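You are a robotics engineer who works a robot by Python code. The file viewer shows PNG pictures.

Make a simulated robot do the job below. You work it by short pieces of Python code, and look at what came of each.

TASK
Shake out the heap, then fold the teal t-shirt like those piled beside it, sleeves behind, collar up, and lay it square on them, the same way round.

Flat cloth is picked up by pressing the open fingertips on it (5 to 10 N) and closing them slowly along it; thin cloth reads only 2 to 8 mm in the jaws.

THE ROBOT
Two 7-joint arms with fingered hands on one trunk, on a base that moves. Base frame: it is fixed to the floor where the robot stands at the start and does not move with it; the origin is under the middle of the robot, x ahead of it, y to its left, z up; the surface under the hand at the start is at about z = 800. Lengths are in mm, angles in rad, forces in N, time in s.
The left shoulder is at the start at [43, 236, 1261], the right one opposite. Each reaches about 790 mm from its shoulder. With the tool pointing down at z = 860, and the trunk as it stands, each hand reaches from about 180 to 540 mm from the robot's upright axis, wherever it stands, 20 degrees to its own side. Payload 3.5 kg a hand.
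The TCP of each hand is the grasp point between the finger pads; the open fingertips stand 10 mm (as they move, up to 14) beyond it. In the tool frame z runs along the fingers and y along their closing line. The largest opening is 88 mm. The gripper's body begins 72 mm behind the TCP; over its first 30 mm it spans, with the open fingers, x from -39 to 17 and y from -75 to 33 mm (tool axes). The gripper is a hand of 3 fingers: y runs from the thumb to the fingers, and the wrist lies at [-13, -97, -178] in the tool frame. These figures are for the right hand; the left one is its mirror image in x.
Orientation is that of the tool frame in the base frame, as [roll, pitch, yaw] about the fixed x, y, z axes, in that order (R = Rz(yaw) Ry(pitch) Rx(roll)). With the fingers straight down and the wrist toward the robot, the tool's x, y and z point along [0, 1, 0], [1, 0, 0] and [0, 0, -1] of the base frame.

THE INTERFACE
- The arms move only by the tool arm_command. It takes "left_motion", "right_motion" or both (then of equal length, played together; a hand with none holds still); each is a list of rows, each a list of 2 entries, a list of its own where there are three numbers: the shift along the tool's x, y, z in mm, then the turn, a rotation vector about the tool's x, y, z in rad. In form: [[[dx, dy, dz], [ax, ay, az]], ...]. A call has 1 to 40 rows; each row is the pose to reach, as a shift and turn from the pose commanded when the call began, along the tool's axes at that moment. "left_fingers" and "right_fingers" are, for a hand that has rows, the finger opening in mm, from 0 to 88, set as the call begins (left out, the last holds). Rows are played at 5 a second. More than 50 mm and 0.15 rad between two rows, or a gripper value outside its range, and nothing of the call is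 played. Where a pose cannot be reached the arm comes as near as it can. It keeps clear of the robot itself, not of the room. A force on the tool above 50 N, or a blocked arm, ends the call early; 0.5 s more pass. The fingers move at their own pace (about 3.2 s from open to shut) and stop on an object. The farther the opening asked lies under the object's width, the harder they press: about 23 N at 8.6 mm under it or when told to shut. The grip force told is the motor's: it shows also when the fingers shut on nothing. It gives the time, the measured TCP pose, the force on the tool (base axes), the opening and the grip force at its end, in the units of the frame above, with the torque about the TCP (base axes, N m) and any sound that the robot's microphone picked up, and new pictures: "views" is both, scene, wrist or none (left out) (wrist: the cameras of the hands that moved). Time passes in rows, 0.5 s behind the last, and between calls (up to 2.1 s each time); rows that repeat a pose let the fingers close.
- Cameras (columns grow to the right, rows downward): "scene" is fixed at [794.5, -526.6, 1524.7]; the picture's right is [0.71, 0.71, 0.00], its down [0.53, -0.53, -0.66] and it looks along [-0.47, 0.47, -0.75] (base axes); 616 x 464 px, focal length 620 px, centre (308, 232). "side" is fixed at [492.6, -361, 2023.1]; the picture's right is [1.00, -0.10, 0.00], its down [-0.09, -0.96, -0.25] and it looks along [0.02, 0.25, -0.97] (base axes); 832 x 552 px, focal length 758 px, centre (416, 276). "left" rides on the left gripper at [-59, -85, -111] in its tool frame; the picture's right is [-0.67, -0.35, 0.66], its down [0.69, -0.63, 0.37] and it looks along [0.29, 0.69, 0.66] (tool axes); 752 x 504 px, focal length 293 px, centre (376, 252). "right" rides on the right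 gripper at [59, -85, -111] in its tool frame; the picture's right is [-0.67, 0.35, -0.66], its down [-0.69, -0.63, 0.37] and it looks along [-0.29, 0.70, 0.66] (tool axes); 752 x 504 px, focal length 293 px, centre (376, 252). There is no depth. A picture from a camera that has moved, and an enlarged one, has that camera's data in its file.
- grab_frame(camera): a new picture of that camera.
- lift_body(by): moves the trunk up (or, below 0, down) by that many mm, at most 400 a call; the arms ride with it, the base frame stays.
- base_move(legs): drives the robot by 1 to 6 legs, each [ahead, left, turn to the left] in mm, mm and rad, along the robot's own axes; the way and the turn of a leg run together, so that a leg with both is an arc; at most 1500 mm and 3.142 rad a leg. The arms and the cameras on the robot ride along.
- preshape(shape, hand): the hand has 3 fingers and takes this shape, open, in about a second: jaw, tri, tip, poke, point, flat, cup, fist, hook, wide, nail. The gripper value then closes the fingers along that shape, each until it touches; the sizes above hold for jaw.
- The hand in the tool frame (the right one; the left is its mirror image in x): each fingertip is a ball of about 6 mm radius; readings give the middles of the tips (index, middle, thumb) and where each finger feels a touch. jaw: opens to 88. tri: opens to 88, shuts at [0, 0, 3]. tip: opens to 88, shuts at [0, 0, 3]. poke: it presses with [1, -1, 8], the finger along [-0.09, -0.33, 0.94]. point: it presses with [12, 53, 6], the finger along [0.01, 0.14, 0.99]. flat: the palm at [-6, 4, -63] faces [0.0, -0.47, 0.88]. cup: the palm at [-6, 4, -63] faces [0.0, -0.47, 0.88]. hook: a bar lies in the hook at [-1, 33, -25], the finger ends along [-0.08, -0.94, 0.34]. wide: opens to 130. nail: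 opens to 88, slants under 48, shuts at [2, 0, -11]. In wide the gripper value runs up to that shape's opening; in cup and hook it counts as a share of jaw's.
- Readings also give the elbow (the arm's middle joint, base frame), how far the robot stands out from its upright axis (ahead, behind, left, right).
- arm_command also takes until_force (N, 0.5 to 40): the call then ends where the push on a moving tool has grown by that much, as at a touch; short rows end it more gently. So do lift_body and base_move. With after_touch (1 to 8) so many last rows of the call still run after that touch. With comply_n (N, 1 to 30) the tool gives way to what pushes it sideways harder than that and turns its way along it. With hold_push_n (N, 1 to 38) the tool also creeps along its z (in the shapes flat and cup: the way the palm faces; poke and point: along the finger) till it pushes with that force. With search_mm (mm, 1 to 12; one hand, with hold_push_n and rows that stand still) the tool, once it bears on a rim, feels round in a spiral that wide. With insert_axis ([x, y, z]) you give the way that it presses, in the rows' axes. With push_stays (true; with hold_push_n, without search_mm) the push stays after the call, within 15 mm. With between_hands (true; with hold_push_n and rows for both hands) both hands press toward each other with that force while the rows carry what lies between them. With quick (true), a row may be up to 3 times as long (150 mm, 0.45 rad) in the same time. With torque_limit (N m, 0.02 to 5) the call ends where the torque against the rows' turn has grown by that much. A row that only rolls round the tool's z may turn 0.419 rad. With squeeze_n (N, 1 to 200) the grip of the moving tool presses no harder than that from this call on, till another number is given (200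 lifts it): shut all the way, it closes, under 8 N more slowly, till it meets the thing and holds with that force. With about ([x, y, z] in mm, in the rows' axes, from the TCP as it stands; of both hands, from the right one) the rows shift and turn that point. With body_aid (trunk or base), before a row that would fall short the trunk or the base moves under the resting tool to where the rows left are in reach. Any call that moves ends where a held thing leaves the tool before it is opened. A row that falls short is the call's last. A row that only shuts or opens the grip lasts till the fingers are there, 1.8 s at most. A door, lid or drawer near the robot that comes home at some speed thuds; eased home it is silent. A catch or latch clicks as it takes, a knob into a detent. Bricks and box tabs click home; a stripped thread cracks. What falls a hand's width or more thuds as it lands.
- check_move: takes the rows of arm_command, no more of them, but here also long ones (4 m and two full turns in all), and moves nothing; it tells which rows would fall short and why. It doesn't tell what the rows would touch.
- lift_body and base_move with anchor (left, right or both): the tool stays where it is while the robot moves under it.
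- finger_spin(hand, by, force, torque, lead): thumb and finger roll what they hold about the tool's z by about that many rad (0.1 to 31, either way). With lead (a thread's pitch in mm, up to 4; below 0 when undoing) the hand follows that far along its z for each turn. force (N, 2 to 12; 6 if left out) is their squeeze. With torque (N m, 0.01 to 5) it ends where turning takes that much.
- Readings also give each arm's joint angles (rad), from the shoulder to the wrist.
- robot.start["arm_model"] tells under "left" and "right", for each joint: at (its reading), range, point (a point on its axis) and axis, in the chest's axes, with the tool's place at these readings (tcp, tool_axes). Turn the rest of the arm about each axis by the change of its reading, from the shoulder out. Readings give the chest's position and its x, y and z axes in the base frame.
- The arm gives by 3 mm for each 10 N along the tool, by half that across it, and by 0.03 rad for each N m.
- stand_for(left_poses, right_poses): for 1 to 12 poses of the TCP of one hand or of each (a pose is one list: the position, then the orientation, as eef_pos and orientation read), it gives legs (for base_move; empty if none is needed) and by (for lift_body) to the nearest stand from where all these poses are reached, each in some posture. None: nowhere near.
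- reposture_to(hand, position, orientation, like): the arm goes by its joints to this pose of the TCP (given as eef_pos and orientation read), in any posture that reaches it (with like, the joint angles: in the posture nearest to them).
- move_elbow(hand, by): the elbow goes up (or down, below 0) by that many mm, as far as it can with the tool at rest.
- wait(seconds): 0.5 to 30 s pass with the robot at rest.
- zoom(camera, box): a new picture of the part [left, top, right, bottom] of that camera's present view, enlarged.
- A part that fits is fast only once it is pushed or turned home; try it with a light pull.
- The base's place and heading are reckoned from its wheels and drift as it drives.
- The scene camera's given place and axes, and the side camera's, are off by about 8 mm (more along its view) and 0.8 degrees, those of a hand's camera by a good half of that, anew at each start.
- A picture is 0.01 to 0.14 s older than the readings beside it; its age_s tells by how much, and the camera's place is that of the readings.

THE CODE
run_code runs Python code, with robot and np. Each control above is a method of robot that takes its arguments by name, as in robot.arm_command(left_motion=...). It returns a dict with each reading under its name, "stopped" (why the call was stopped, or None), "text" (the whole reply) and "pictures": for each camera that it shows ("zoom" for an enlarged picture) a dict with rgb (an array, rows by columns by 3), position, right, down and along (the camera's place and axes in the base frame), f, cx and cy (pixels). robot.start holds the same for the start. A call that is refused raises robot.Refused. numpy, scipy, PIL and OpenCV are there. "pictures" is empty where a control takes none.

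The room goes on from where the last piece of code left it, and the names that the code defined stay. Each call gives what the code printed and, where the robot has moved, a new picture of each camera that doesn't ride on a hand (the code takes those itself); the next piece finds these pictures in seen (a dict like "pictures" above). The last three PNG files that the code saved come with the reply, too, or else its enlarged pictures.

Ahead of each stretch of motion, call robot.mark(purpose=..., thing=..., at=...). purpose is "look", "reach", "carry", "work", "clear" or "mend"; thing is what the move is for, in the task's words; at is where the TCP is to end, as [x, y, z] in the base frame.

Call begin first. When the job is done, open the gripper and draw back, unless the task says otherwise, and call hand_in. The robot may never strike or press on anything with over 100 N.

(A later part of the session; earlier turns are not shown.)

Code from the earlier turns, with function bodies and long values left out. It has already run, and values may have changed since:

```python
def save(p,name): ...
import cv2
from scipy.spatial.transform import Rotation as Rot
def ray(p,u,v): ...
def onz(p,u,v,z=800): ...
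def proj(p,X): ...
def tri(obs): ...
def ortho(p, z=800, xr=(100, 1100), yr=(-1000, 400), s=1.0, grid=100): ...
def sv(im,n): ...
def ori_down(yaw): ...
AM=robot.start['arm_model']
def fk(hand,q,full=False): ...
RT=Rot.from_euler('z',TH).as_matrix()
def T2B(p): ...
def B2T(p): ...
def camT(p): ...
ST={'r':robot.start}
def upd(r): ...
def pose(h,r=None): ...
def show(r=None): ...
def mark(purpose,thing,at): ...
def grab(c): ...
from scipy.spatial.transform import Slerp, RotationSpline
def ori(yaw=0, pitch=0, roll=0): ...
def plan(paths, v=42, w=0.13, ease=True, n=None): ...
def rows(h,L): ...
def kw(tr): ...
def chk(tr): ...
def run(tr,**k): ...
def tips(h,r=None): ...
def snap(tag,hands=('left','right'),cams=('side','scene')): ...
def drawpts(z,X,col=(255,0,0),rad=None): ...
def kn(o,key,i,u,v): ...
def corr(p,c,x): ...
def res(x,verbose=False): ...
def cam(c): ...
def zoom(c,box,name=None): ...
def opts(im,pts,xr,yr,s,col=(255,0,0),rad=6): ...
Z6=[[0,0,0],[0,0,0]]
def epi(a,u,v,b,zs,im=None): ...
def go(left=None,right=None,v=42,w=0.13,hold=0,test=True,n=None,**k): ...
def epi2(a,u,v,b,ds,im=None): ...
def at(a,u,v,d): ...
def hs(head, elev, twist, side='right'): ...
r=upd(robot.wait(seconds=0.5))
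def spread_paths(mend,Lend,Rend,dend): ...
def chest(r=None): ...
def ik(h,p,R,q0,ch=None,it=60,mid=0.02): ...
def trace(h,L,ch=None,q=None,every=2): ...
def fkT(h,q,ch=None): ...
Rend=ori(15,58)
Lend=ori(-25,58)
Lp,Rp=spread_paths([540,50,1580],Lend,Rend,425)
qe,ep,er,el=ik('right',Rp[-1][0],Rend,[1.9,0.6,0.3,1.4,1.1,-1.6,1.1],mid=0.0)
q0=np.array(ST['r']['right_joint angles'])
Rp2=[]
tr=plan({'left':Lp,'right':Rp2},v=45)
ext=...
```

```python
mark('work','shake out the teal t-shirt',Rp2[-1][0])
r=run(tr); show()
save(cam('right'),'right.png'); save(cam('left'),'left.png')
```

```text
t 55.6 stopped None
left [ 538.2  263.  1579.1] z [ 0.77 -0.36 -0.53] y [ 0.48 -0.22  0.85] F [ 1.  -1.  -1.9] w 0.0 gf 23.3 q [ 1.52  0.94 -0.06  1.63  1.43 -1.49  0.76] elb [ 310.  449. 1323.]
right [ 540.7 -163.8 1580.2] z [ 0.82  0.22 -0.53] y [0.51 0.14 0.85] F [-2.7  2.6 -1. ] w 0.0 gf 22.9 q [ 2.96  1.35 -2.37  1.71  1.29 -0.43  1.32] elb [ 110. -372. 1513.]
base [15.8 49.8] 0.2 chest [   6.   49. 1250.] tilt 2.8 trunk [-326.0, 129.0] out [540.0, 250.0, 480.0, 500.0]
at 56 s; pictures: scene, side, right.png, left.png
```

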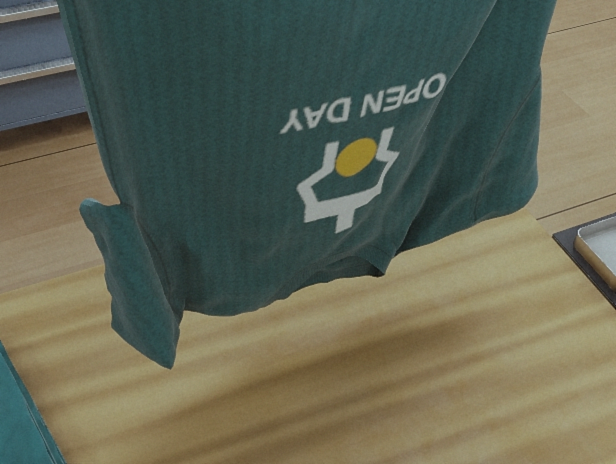

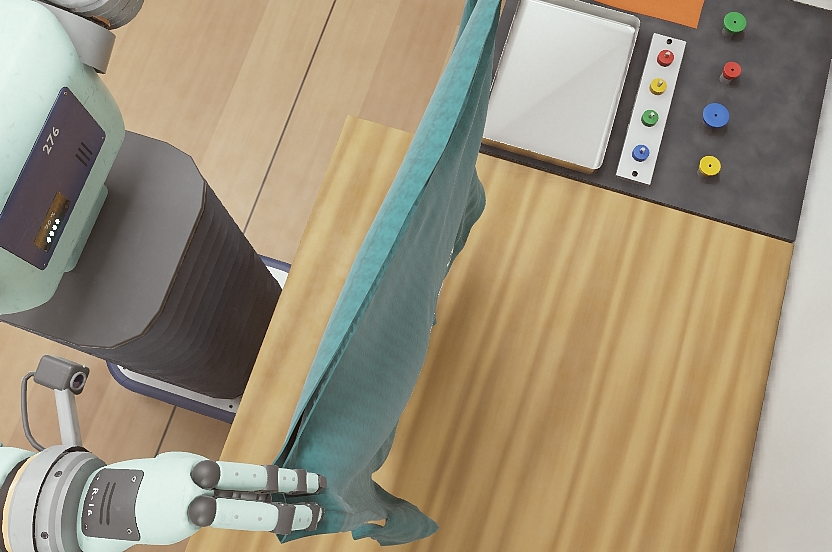

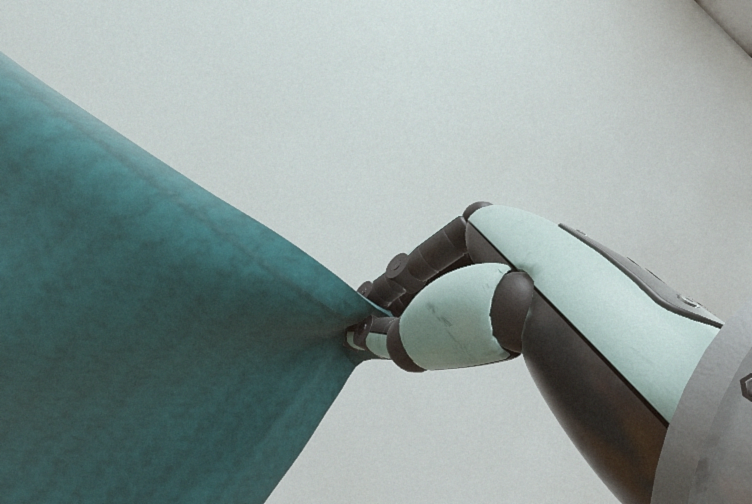

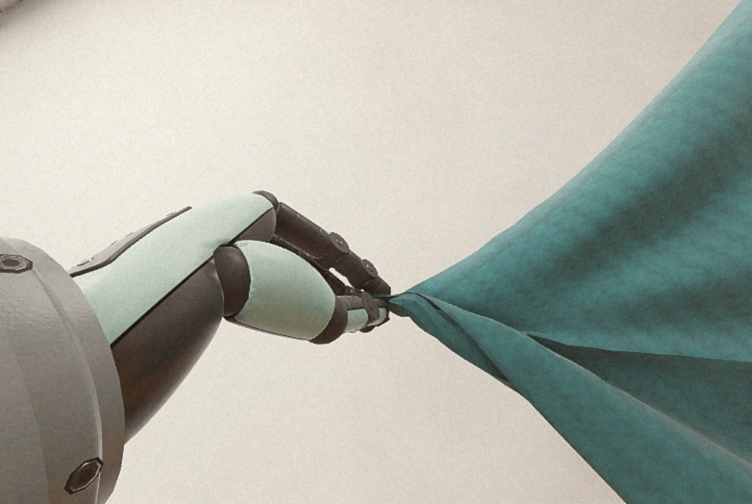

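```python
B1=zoom('left',[340,200,700,480],'z1.png')
B2=zoom('right',[200,200,480,420],'z2.png')
B3=cam('scene'); B4=cam('side')
# scene picture rectified onto the plane of the hanging shirt
def vplane(p,u0=540,yr=(-350,450),zr=(800,1400),s=1.0):
    ys=np.arange(yr[1],yr[0],-1/s); zs=np.arange(zr[1],zr[0],-1/s); Y,Z=np.meshgrid(ys,zs)
    uv,w=proj(p,np.stack([np.full_like(Y,u0),Y,Z],-1))
    im=np.ascontiguousarray(cv2.remap(np.asarray(p['rgb']).astype(np.uint8),uv[...,0].astype(np.float32),uv[...,1].astype(np.float32),cv2.INTER_CUBIC))
    for z in range(zr[0],zr[1],100): cv2.putText(im,'-%d'%z,(0,int((zr[1]-z)*s)+4),0,0.4,(255,0,0),1)
    for y in range(-300,yr[1],100): cv2.putText(im,'|%d'%y,(int((yr[1]-y)*s)-2,12),0,0.4,(255,0,0),1)
    return im
sv(vplane(B3),'z3.png')
```

```text
at 59 s; pictures: z1.png, z2.png, z3.png
```

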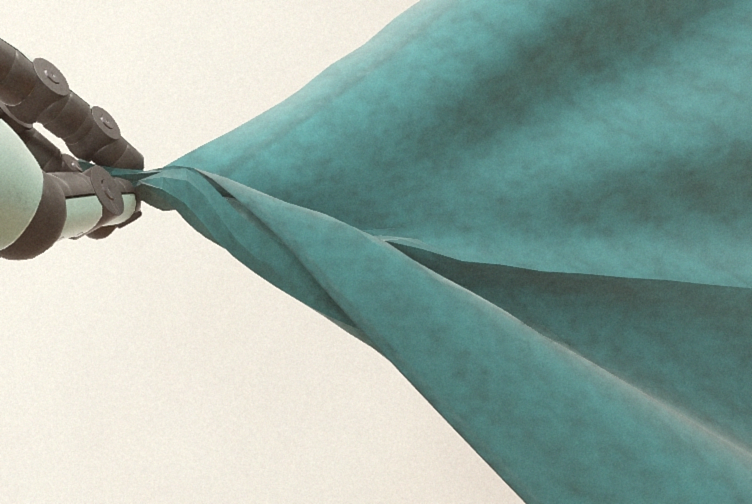

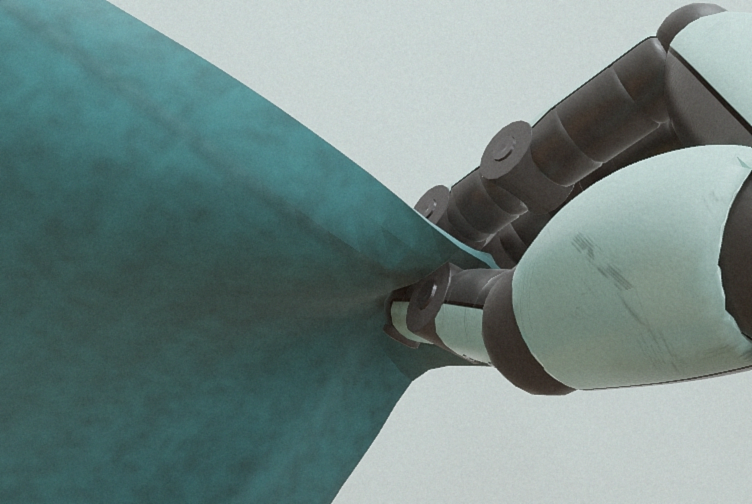

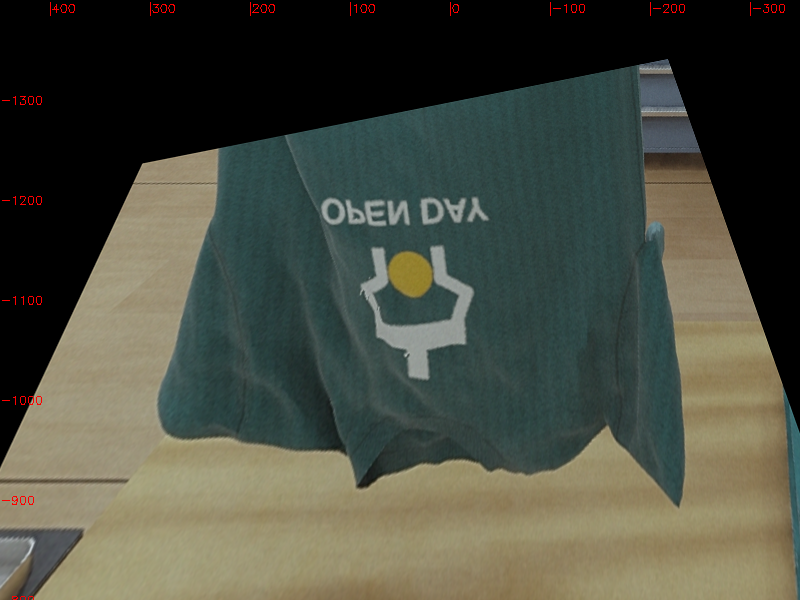

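```python
Lp=[([455,130,1500],ori(-50,55)),([415,0,1380],ori(-70,50)),([405,0,1050],ori(-80,40)),([400,60,870],ori(-80,28)),([398,75,820],ori(-80,25))]
Rp=[([660,-195,1500],ori(35,55)),([700,-170,1380],ori(45,50)),([665,-110,1050],ori(50,38)),([605,50,880],ori(52,32)),([590,75,820],ori(52,30))]
tr=plan({'left':Lp,'right':Rp},v=45); print(len(tr['left']),chk(tr))
ext={'left':Lp+[([470,220,930],ori(-80,20)),([590,90,900],ori(-70,0)),([590,85,810],ori(-70,0))],'right':Rp+[([520,-80,930],ori(30,20)),([400,70,900],ori(-20,0)),([400,70,810],ori(-20,0))]}
print(chk(ext))
trace('right',tr['right'],every=3);
```

```text
24 every row is in reach
right hand would fall short: row 7 (row 7: the arm would meet the robot's body; short by 16.0 mm and 0.07 rad; another posture of the arm reaches the last pose; with body_aid the robot looks for a place from which the rows are in reach)
0 [ 560. -170. 1572.] [ 2.51  1.45 -1.8   1.65  1.4  -0.56  1.06] 0.1 0.0 [ 158. -397. 1468.]
3 [ 651. -194. 1512.] [ 1.73  1.25 -0.96  1.22  2.11 -0.63 -0.04] 0.0 0.0 [ 260. -389. 1375.]
6 [ 689. -185. 1441.] [ 1.45  0.95 -0.44  1.01  2.06 -0.96 -0.26] 0.0 0.0 [ 315. -350. 1302.]
9 [ 698. -161. 1327.] [ 1.21  0.74 -0.16  1.07  1.93 -1.12 -0.34] 0.0 0.0 [ 328. -326. 1220.]
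12 [ 687. -143. 1196.] [ 0.96  0.59 -0.05  1.2   1.8  -1.14 -0.43] 0.0 0.0 [ 308. -311. 1134.]
15 [ 668. -116. 1069.] [ 0.78  0.43 -0.01  1.21  1.7  -1.14 -0.6 ] 0.0 0.0 [ 280. -281. 1071.]
18 [639. -39. 969.] [ 0.66  0.25 -0.11  1.21  1.52 -0.99 -0.71] 0.0 0.0 [ 253. -237. 1028.]
21 [605.  50. 879.] [ 0.62  0.11 -0.29  1.06  1.42 -0.73 -0.86] 0.0 0.0 [ 238. -193. 1011.]
23 [590.  75. 820.] [ 0.64  0.04 -0.35  0.84  1.55 -0.6  -1.13] 0.0 0.0 [ 239. -170. 1013.]
at 60 s; pictures: scene, side
```

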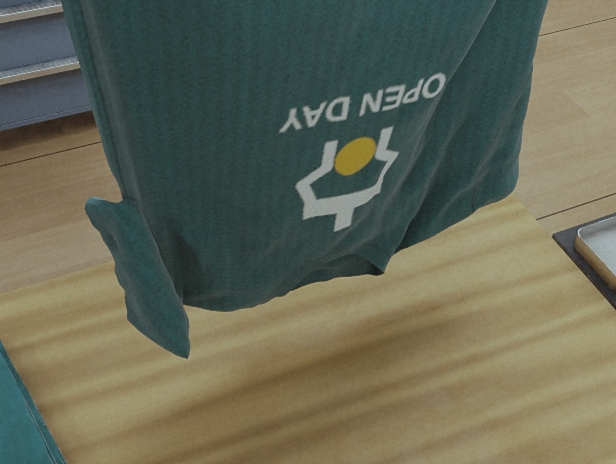

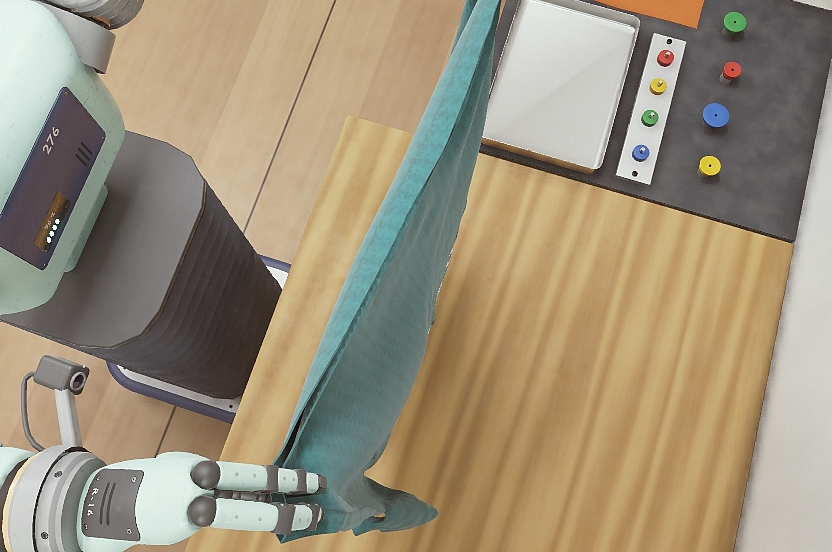

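```python
Lp=[([480,90,1510],ori(-50,55)),([495,-90,1400],ori(-70,50)),([500,-115,1080],ori(-80,40)),([430,20,875],ori(-80,28)),([412,45,820],ori(-80,25))]
Rp=[([660,-190,1510],ori(35,55)),([735,-140,1400],ori(42,52)),([700,-110,1080],ori(45,45)),([610,55,885],ori(50,34)),([590,85,820],ori(50,32))]
tr=plan({'left':Lp,'right':Rp},v=45); print(len(tr['left']),chk(tr))
for yw in [10,0,-15]:
    ext={'left':Lp+[([470,200,930],ori(-80,20)),([590,90,900],ori(-70,0)),([590,85,810],ori(-70,0))],'right':Rp+[([520,-80,930],ori(30,20)),([420,40,880],ori(yw,0)),([420,40,810],ori(yw,0))]}
    print(yw,chk(ext))
print([round(np.linalg.norm(a[0]-b[0])) for a,b in zip(tr['left'],tr['right'])])
```

```text
26 every row is in reach
10 every row is in reach
0 every row is in reach
-15 every row is in reach
[415, 393, 373, 354, 334, 309, 285, 265, 252, 245, 240, 235, 230, 224, 218, 211, 204, 196, 191, 188, 187, 186, 185, 183, 183, 182]
at 60 s; pictures: scene, side
```

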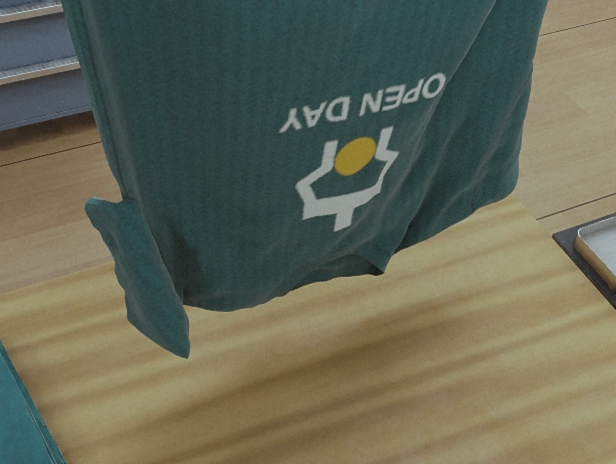

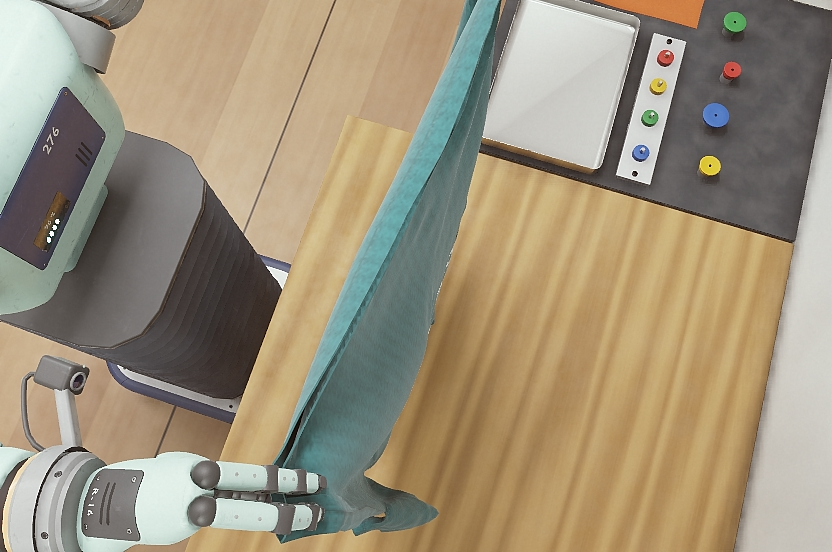

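```python
mark('work','turn the teal t-shirt round',Rp[-1][0])
r=run(tr); show()
save(cam('right'),'right.png'); save(cam('left'),'left.png')
```

```text
t 66.7 stopped None
left [413.1  47.6 818.9] z [ 0.07 -0.41 -0.91] y [ 0.16 -0.89  0.42] F [ 3.7  0.7 -1.8] w 0.0 gf 23.4 q [ 0.42  0.45 -0.78  1.5   1.73 -0.82 -0.91] elb [182. 392. 998.]
right [589.   85.3 819.2] z [ 0.34  0.4  -0.85] y [0.54 0.65 0.53] F [-0.8  0.5  2.9] w 0.0 gf 22.9 q [ 0.75  0.22 -0.87  0.87  2.13 -0.24 -1.38] elb [ 264. -205. 1033.]
base [15.8 49.8] 0.2 chest [   6.   49. 1250.] tilt 2.7 trunk [-326.0, 129.0] out [600.0, 250.0, 420.0, 330.0]
at 67 s; pictures: scene, side, right.png, left.png
```

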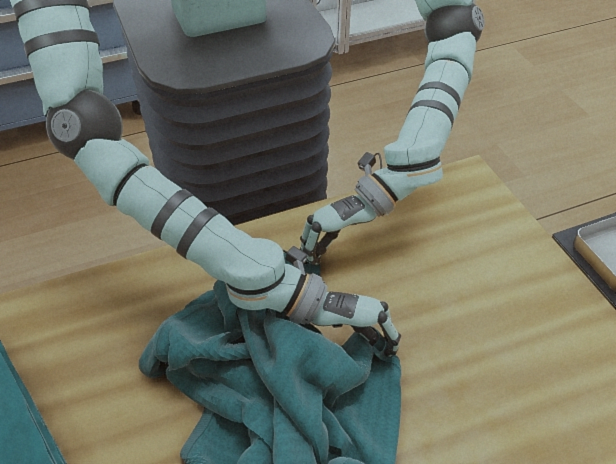

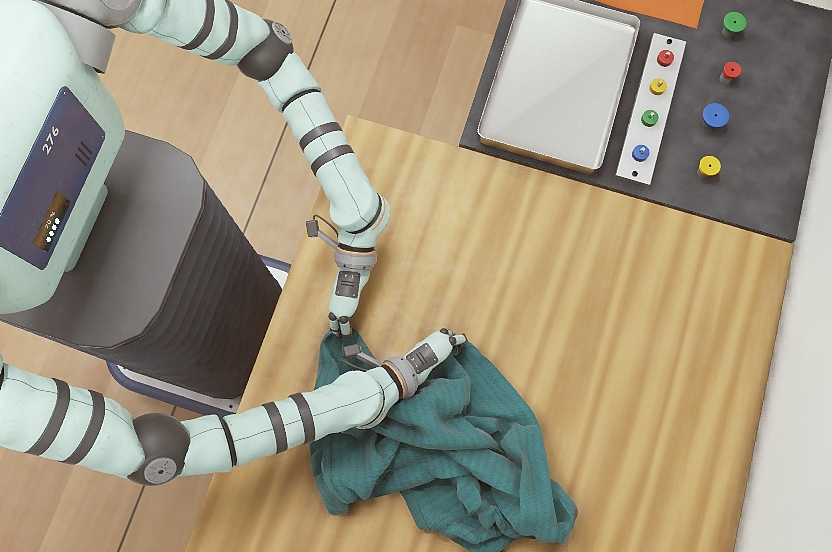

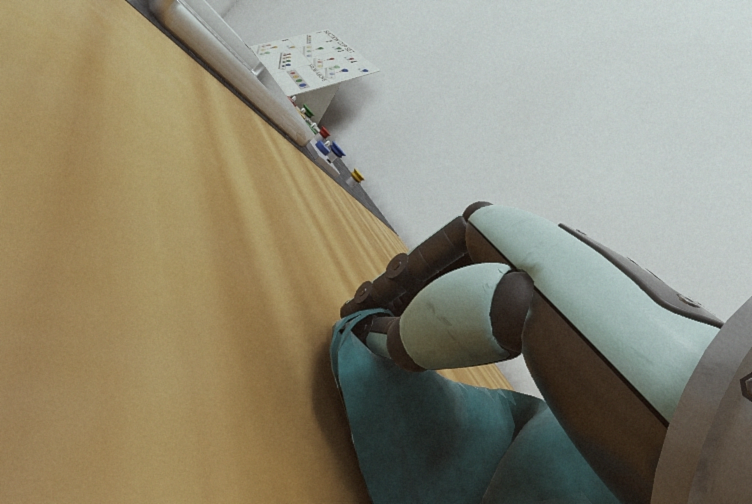

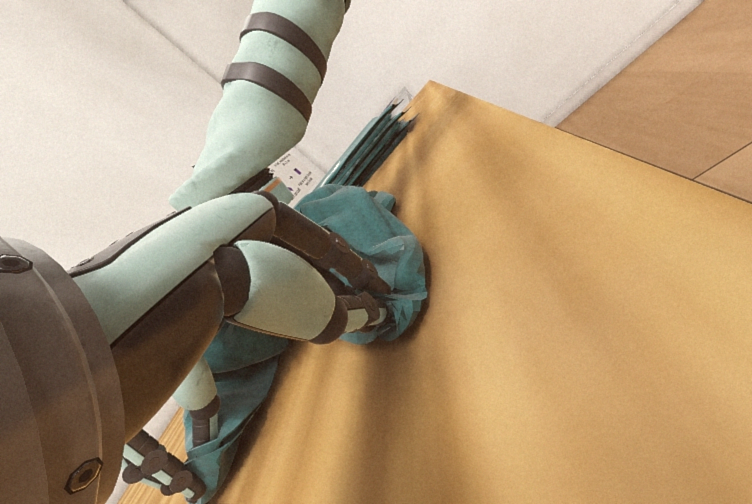

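```python
pl,Rl=pose('left'); pr,Rr=pose('right')
mark('clear','hem corners of the teal t-shirt',pr+[0,0,14])
r=run({'left':[(pl+[0,1,2],Rl),(pl+[0,2,5],Rl),(pl+[0,4,9],Rl),(pl+[0,8,14],Rl)],'right':[(pr+[1,1,2],Rr),(pr+[2,3,5],Rr),(pr+[4,6,9],Rr),(pr+[6,10,14],Rr)]},left_fingers=56,right_fingers=56)
mark('reach','hem corners of the teal t-shirt',[410,0,890])
go(left=[([410,100,880],ori(-80,18)),([470,190,920],ori(-78,8)),([585,150,885],ori(-75,0))],
   right=[([595,100,880],ori(48,26)),([520,-10,940],ori(28,14)),([415,-10,905],ori(0,0))])
save(cam('right'),'right.png'); save(cam('left'),'left.png')
B2=zoom('side',[290,270,510,400],'z2.png')
```

```text
t 72.6 stopped None
left [584.8 149.2 886.2] z [ 0.01  0.   -1.  ] y [ 0.26 -0.97  0.  ] F [ 0.  1. -1.] w 57.4 gf 0.1 q [ 0.98  0.5  -0.85  0.98  1.85 -1.21 -0.62] elb [ 313.  368. 1112.]
right [414.7 -10.2 904.9] z [-0.01  0.   -1.  ] y [ 1.   -0.   -0.01] F [-0.4 -0.7 -1.6] w 56.8 gf 0.1 q [ 0.31  0.2  -0.68  2.05  0.55 -2.03  1.46] elb [ 150. -226.  967.]
base [15.8 49.8] 0.2 chest [   6.   50. 1250.] tilt 2.8 trunk [-326.0, 129.0] out [610.0, 250.0, 400.0, 340.0]
at 73 s; pictures: scene, side, right.png, left.png, z2.png
```

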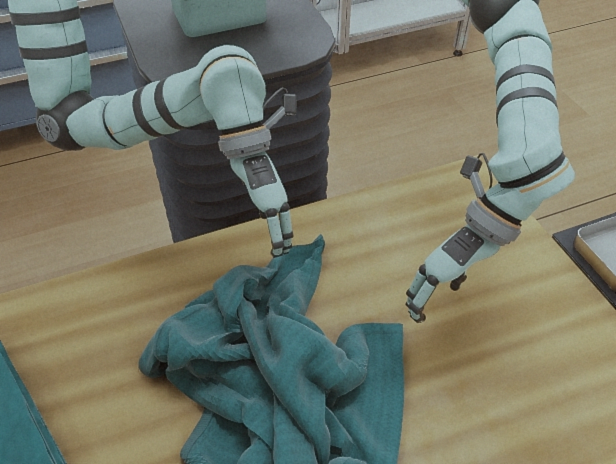

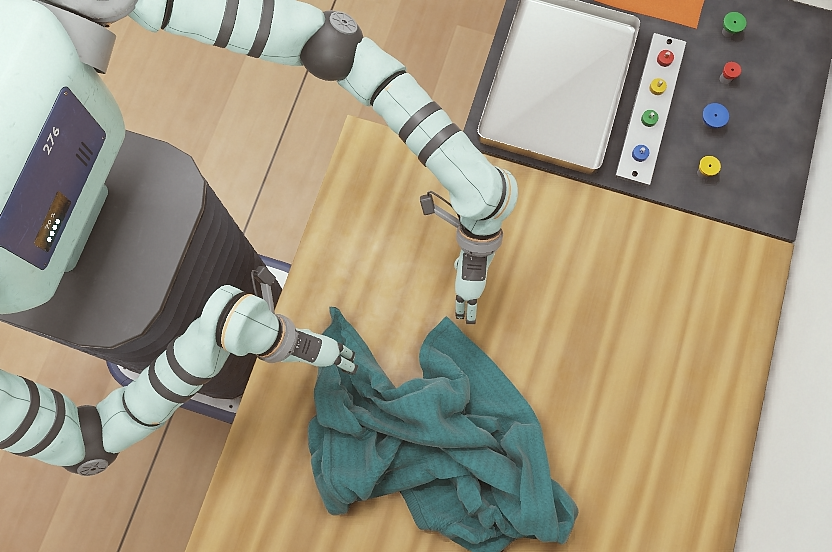

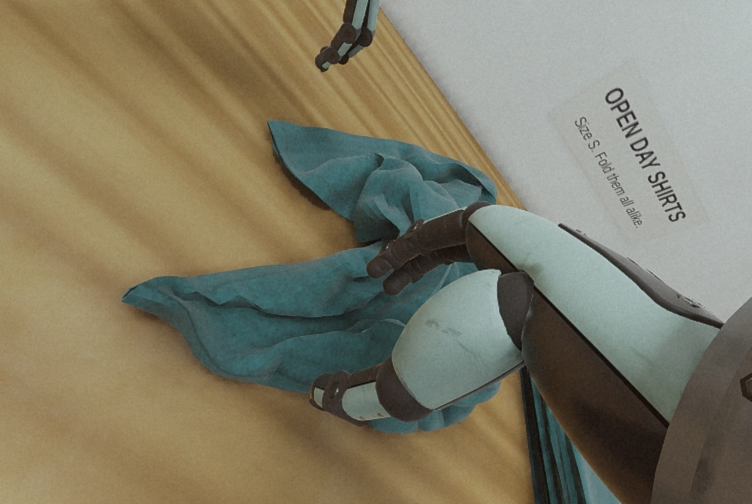

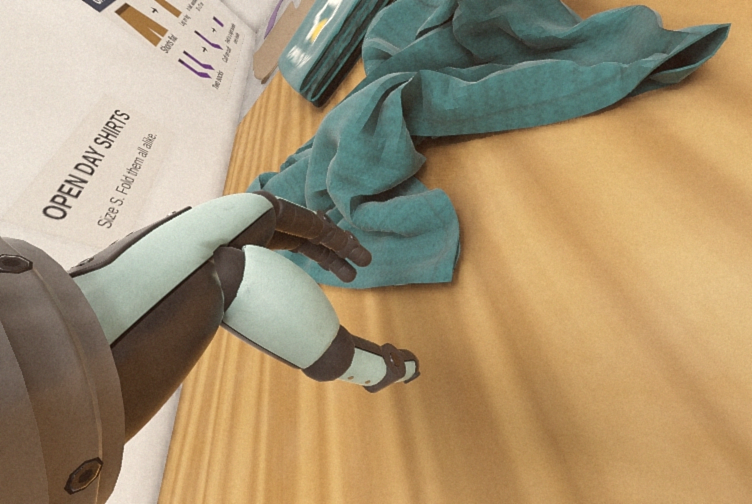

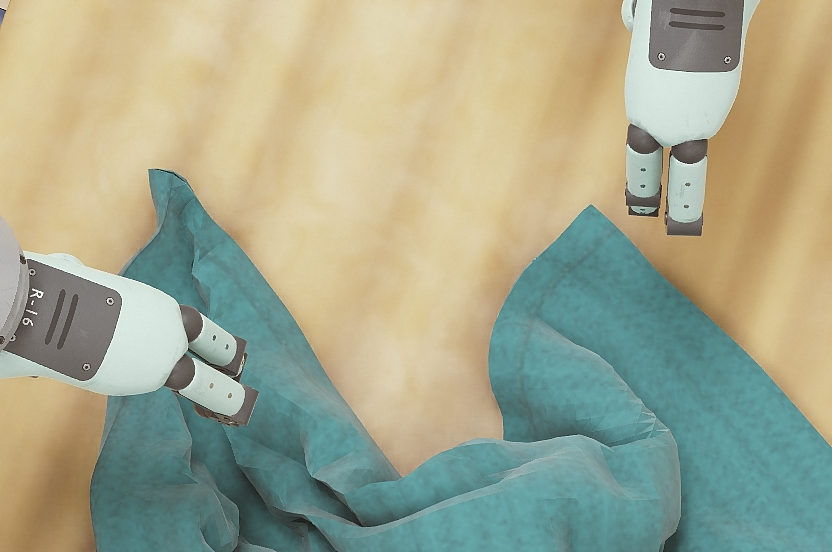

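```python
xr,yr=(350,680),(-80,160)
sv(ortho(B2,z=805,xr=xr,yr=yr,s=2.6,grid=20),'z1.png')
B3=zoom('right',[110,230,350,400],'z2.png')
B4=zoom('left',[520,0,752,160],'z3.png')
print(tri([(B2,150,170),(cam('right'),122,300),(cam('left'),731,24)]))
print(tri([(B2,591,205),(cam('right'),267,121),(cam('left'),451,282)]))
```

```text
(array([381.86002381,  75.95258884, 827.07768139]), [np.float64(0.2780601834651137), np.float64(0.682501721553848), np.float64(0.4398249608507008)])
(array([567.1244992 , 120.4634209 , 815.93731426]), [np.float64(0.5821831285707284), np.float64(0.3724513623154551), np.float64(0.5846709941434449)])
at 73 s; pictures: z1.png, z2.png, z3.png
```

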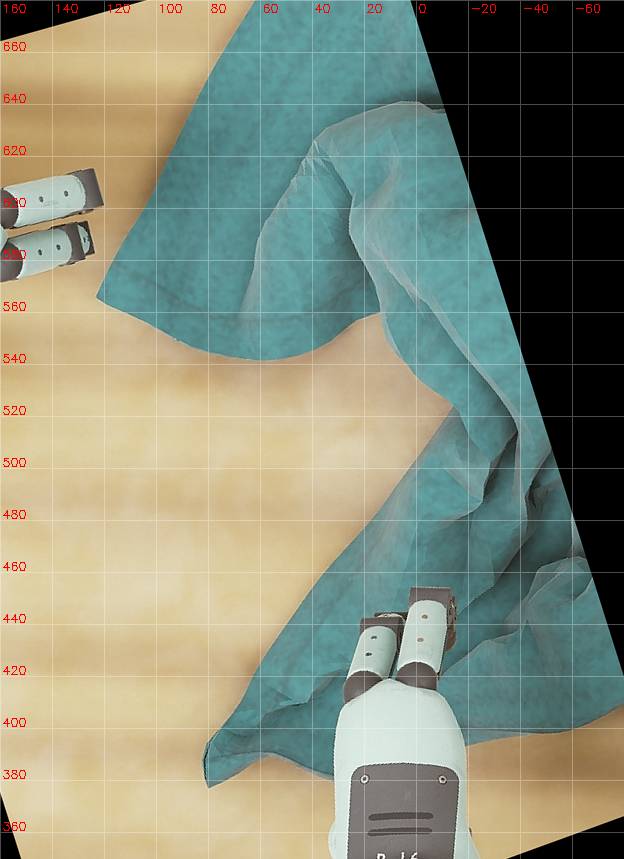

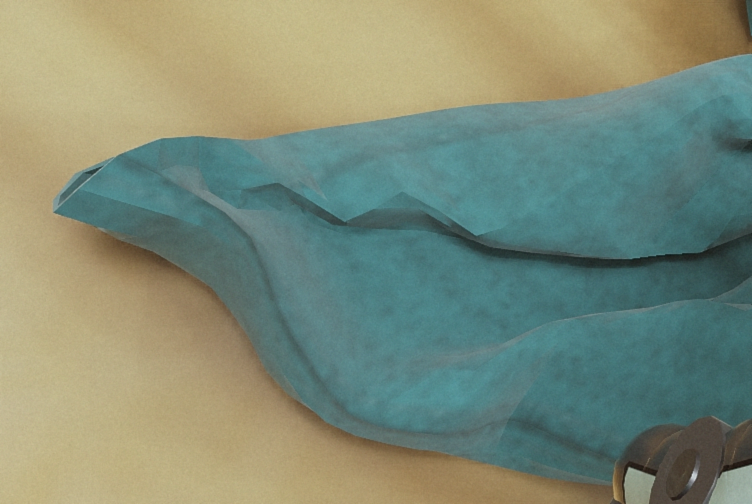

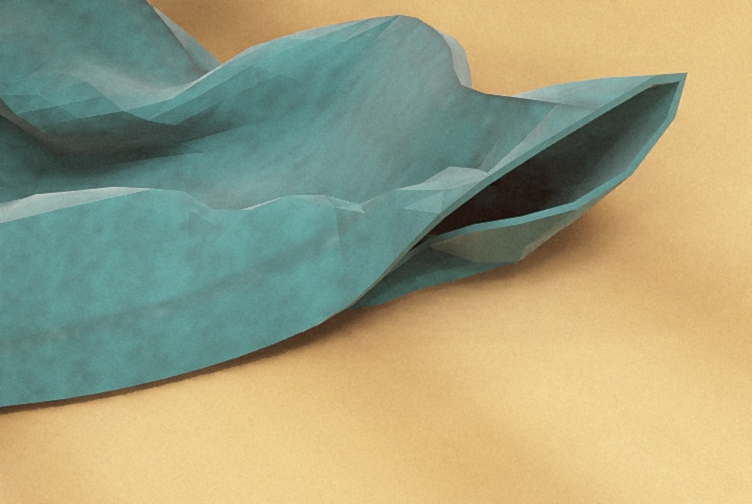

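```python
def dirv(yaw): return np.array([np.cos(np.radians(yaw)),np.sin(np.radians(yaw)),0])
GL=np.array([567,120,809.])+dirv(-72)*18
for yw in [-20,-30,-40,-50,-60]:
  for pit in [0,-12]:
    GR=np.array([382,76,809.])+dirv(-52)*20
    tr=plan({'left':[(GL+[0,8,35],ori(-72)),(GL,None)],'right':[(GR+[0,-8,45],ori(yw,pit)),(GR,None)]},v=30)
    print(yw,pit,chk(tr)[:200])
```

```text
-20 0 every row is in reach
-20 -12 every row is in reach
-30 0 every row is in reach
-30 -12 every row is in reach
-40 0 every row is in reach
-40 -12 every row is in reach
-50 0 every row is in reach
-50 -12 every row is in reach
-60 0 right hand would fall short: row 9, 10 (row 9: the arm would meet the robot's body; short by 11.0 mm and 0.087 rad; another posture of the arm reaches the last pose; with body_aid the robot looks for 
-60 -12 every row is in reach
at 73 s; pictures: scene, side
```

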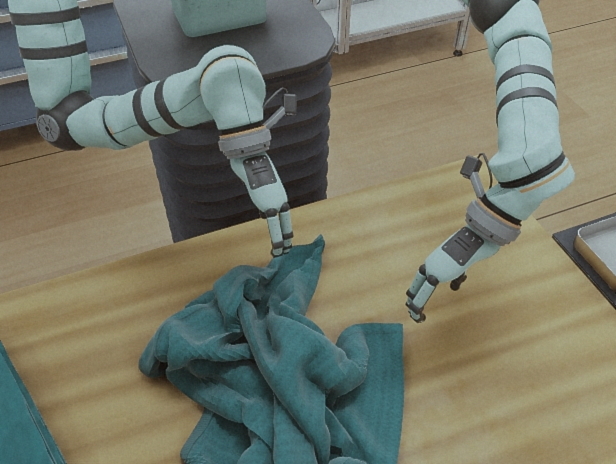

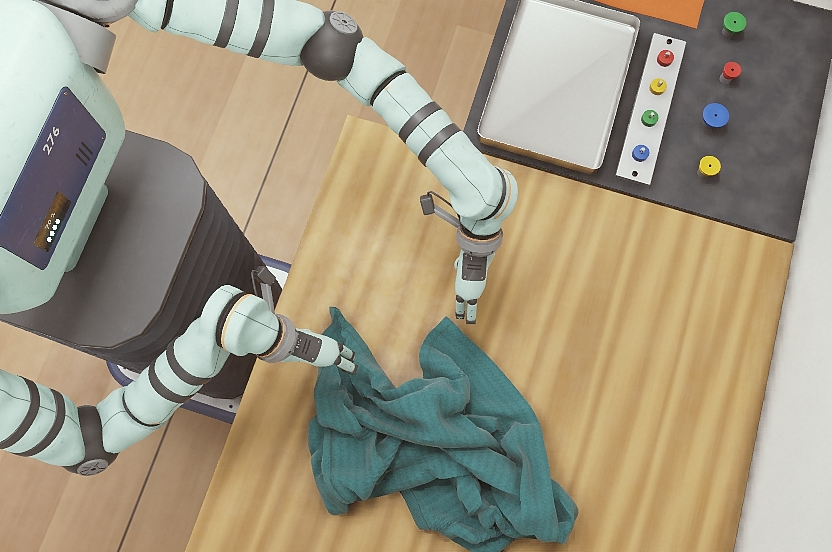

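```python
GL=np.array([567,120,812.])+dirv(-72)*15
GR=np.array([382,76,813.])+dirv(-50)*15
mark('reach','hem corners of the teal t-shirt',GR)
go(left=[(GL+[0,6,40],ori(-72)),(GL,None)],right=[(GR+[0,-4,48],ori(-48)),(GR,None)],v=25)
B3=zoom('right',[250,220,480,430],'z2.png')
B4=zoom('left',[290,220,520,430],'z3.png')
```

```text
t 75.9 stopped None
left [570.9 105.7 811.9] z [-0. -0. -1.] y [ 0.31 -0.95  0.  ] F [ 0.7  1.4 -1.5] w 57.4 gf 0.1 q [ 0.94  0.31 -0.87  0.77  1.74 -1.03 -0.73] elb [ 305.  318. 1083.]
right [391.8  64.5 813.3] z [ 0. -0. -1.] y [ 0.67 -0.74  0.  ] F [ 0.4 -0.1  0.9] w 56.6 gf 0.0 q [ 0.59 -0.03 -1.07  1.4   0.83 -2.49  2.92] elb [ 208. -139.  997.]
base [15.8 49.8] 0.2 chest [   6.   50. 1251.] tilt 2.7 trunk [-326.0, 129.0] out [590.0, 250.0, 340.0, 300.0]
at 76 s; pictures: scene, side, z2.png, z3.png
```

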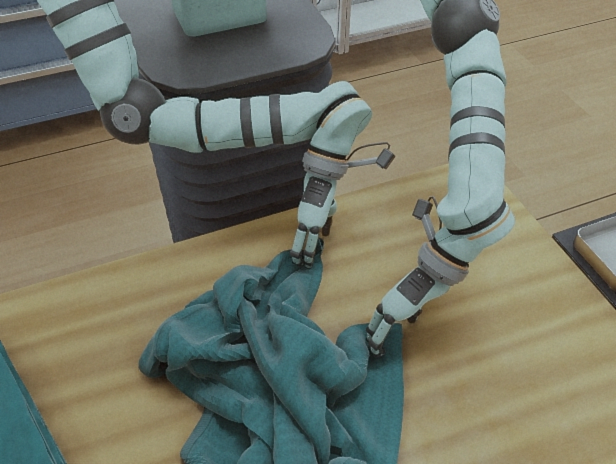

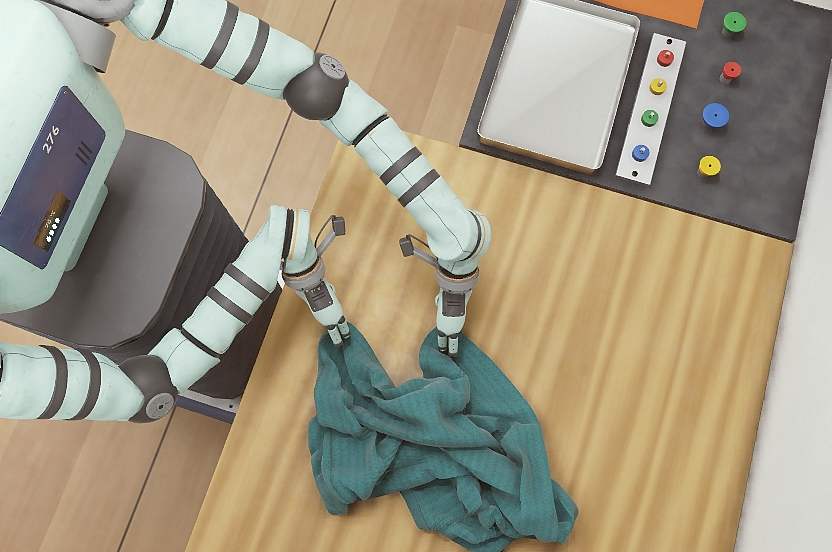

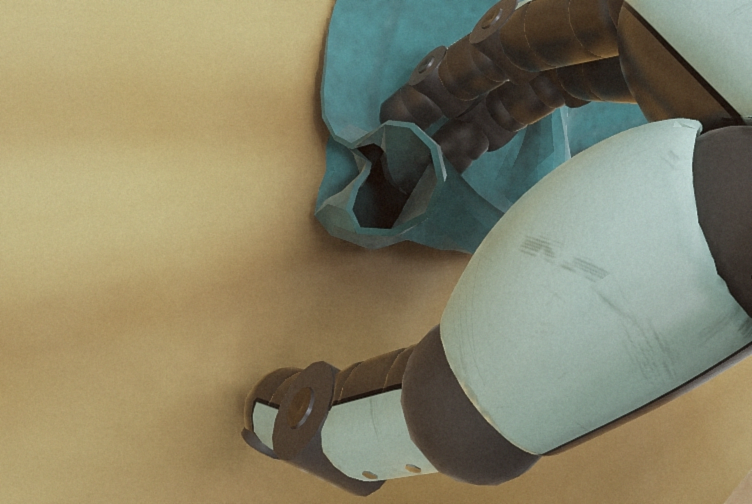

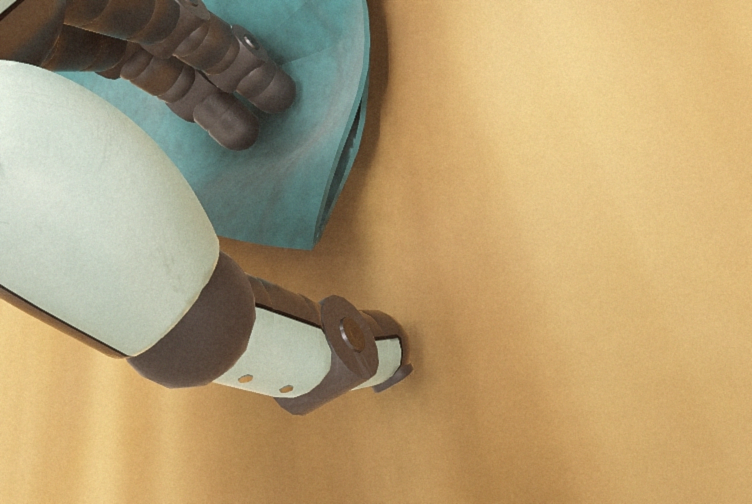

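```python
mark('work','hem corners of the teal t-shirt',GR)
r=upd(robot.arm_command(left_motion=[Z6]*9,right_motion=[Z6]*9,left_fingers=0,right_fingers=0,hold_push_n=5)); show()
B3=zoom('right',[250,200,480,410],'z2.png')
B4=zoom('left',[290,200,520,410],'z3.png')
```

```text
t 80.3 stopped None
left [570.8 104.9 810.9] z [-0.   -0.01 -1.  ] y [ 0.31 -0.95  0.01] F [ 2.5 -1.1  4.9] w 0.0 gf 22.6 q [ 0.94  0.3  -0.87  0.76  1.74 -1.02 -0.74] elb [ 304.  316. 1083.]
right [392.1  64.5 813. ] z [ 0. -0. -1.] y [ 0.67 -0.74  0.  ] F [1.9 0.1 5.5] w 0.0 gf 22.6 q [ 0.59 -0.03 -1.07  1.4   0.83 -2.48  2.92] elb [ 209. -139.  998.]
base [15.8 49.8] 0.2 chest [   5.   50. 1251.] tilt 2.7 trunk [-326.0, 129.0] out [590.0, 250.0, 340.0, 300.0]
at 80 s; pictures: scene, side, z2.png, z3.png
```

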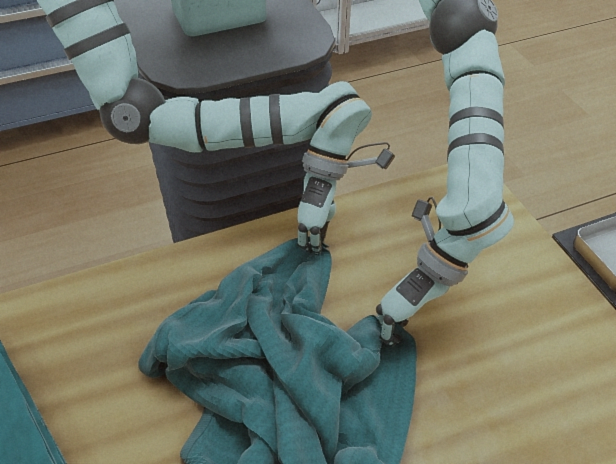

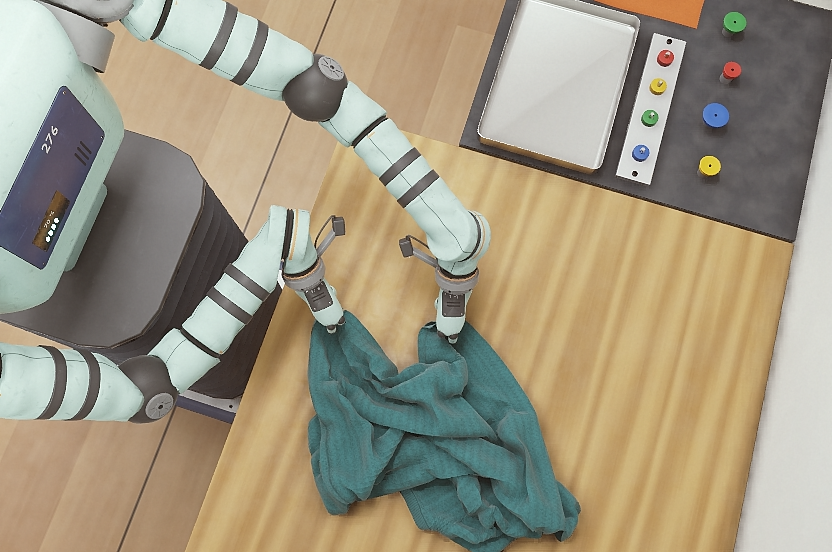

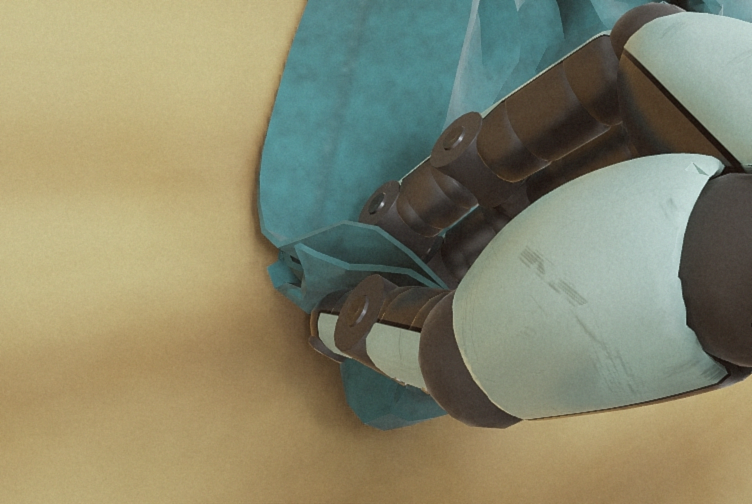

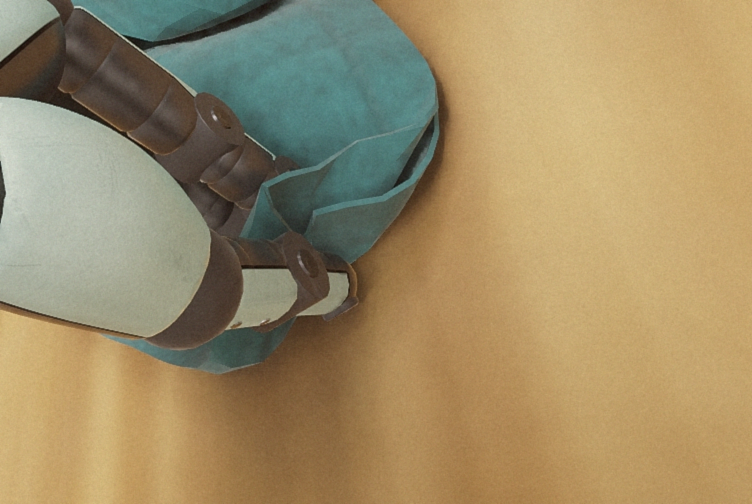

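```python
Lp=[([570,115,900],ori(-66,5)),([555,190,1200],ori(-42,28)),([540,252,1580],ori(-15,58))]
Rp=[([405,40,900],ori(-32,3)),([480,-90,1200],ori(0,28)),([540,-152,1580],ori(15,58))]
tr=plan({'left':Lp,'right':Rp},v=45); c=chk(tr); print(len(tr['left']),c)
assert 'short' not in c
mark('work','shake out the teal t-shirt',Rp[-1][0])
r=run(tr); show()
save(cam('right'),'right.png'); save(cam('left'),'left.png')
```

```text
20 every row is in reach
t 85.4 stopped None
left [ 541.3  250.  1577.7] z [ 0.82 -0.22 -0.53] y [ 0.51 -0.14  0.85] F [ 1.3  2.  -2. ] w 0.0 gf 22.9 q [ 1.67  1.15 -0.45  1.71  1.32 -1.36  1.05] elb [ 273.  478. 1368.]
right [ 539.2 -151.9 1578.6] z [ 0.82  0.22 -0.53] y [0.51 0.14 0.85] F [-2.4  1.7 -1.8] w 0.0 gf 22.7 q [ 1.57  0.66  0.1   1.71  1.16 -1.86  0.87] elb [ 349. -280. 1313.]
base [15.8 49.8] 0.2 chest [   7.   49. 1250.] tilt 2.8 trunk [-326.0, 129.0] out [540.0, 250.0, 510.0, 400.0]
at 86 s; pictures: scene, side, right.png, left.png
```

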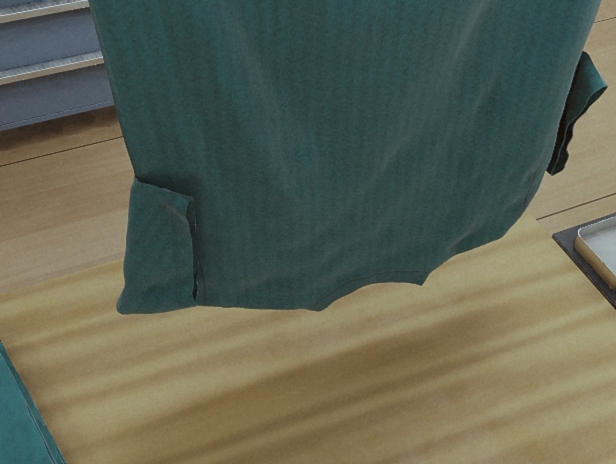

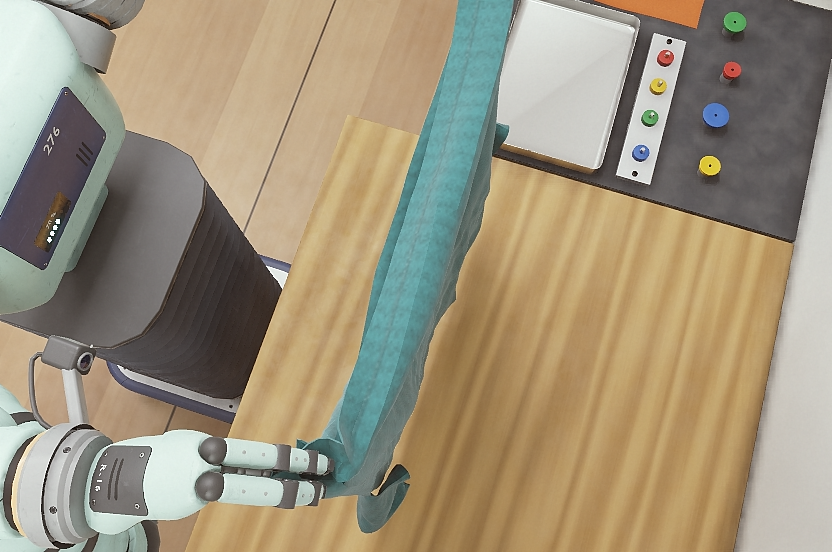

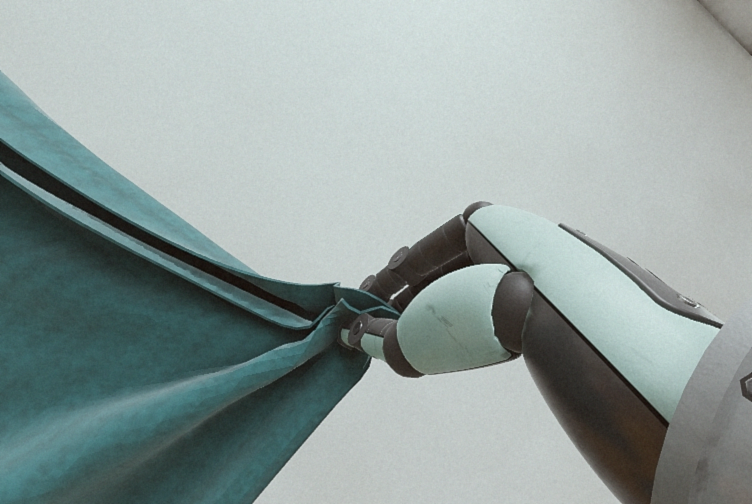

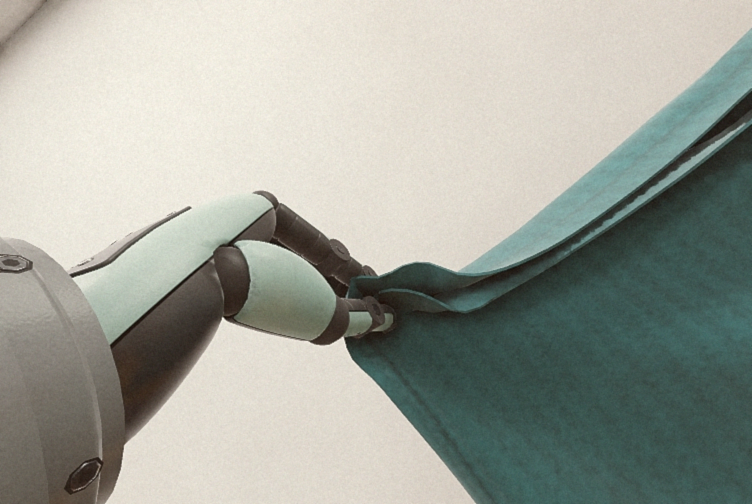

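```python
B3=cam('scene'); B4=cam('side')
sv(vplane(B3,u0=550,yr=(-300,550)),'z1.png')
B1=zoom('scene',[440,0,616,260],'z2.png')
B2=zoom('side',[380,60,560,320],'z3.png')
```

```text
at 88 s; pictures: z1.png, z2.png, z3.png
```

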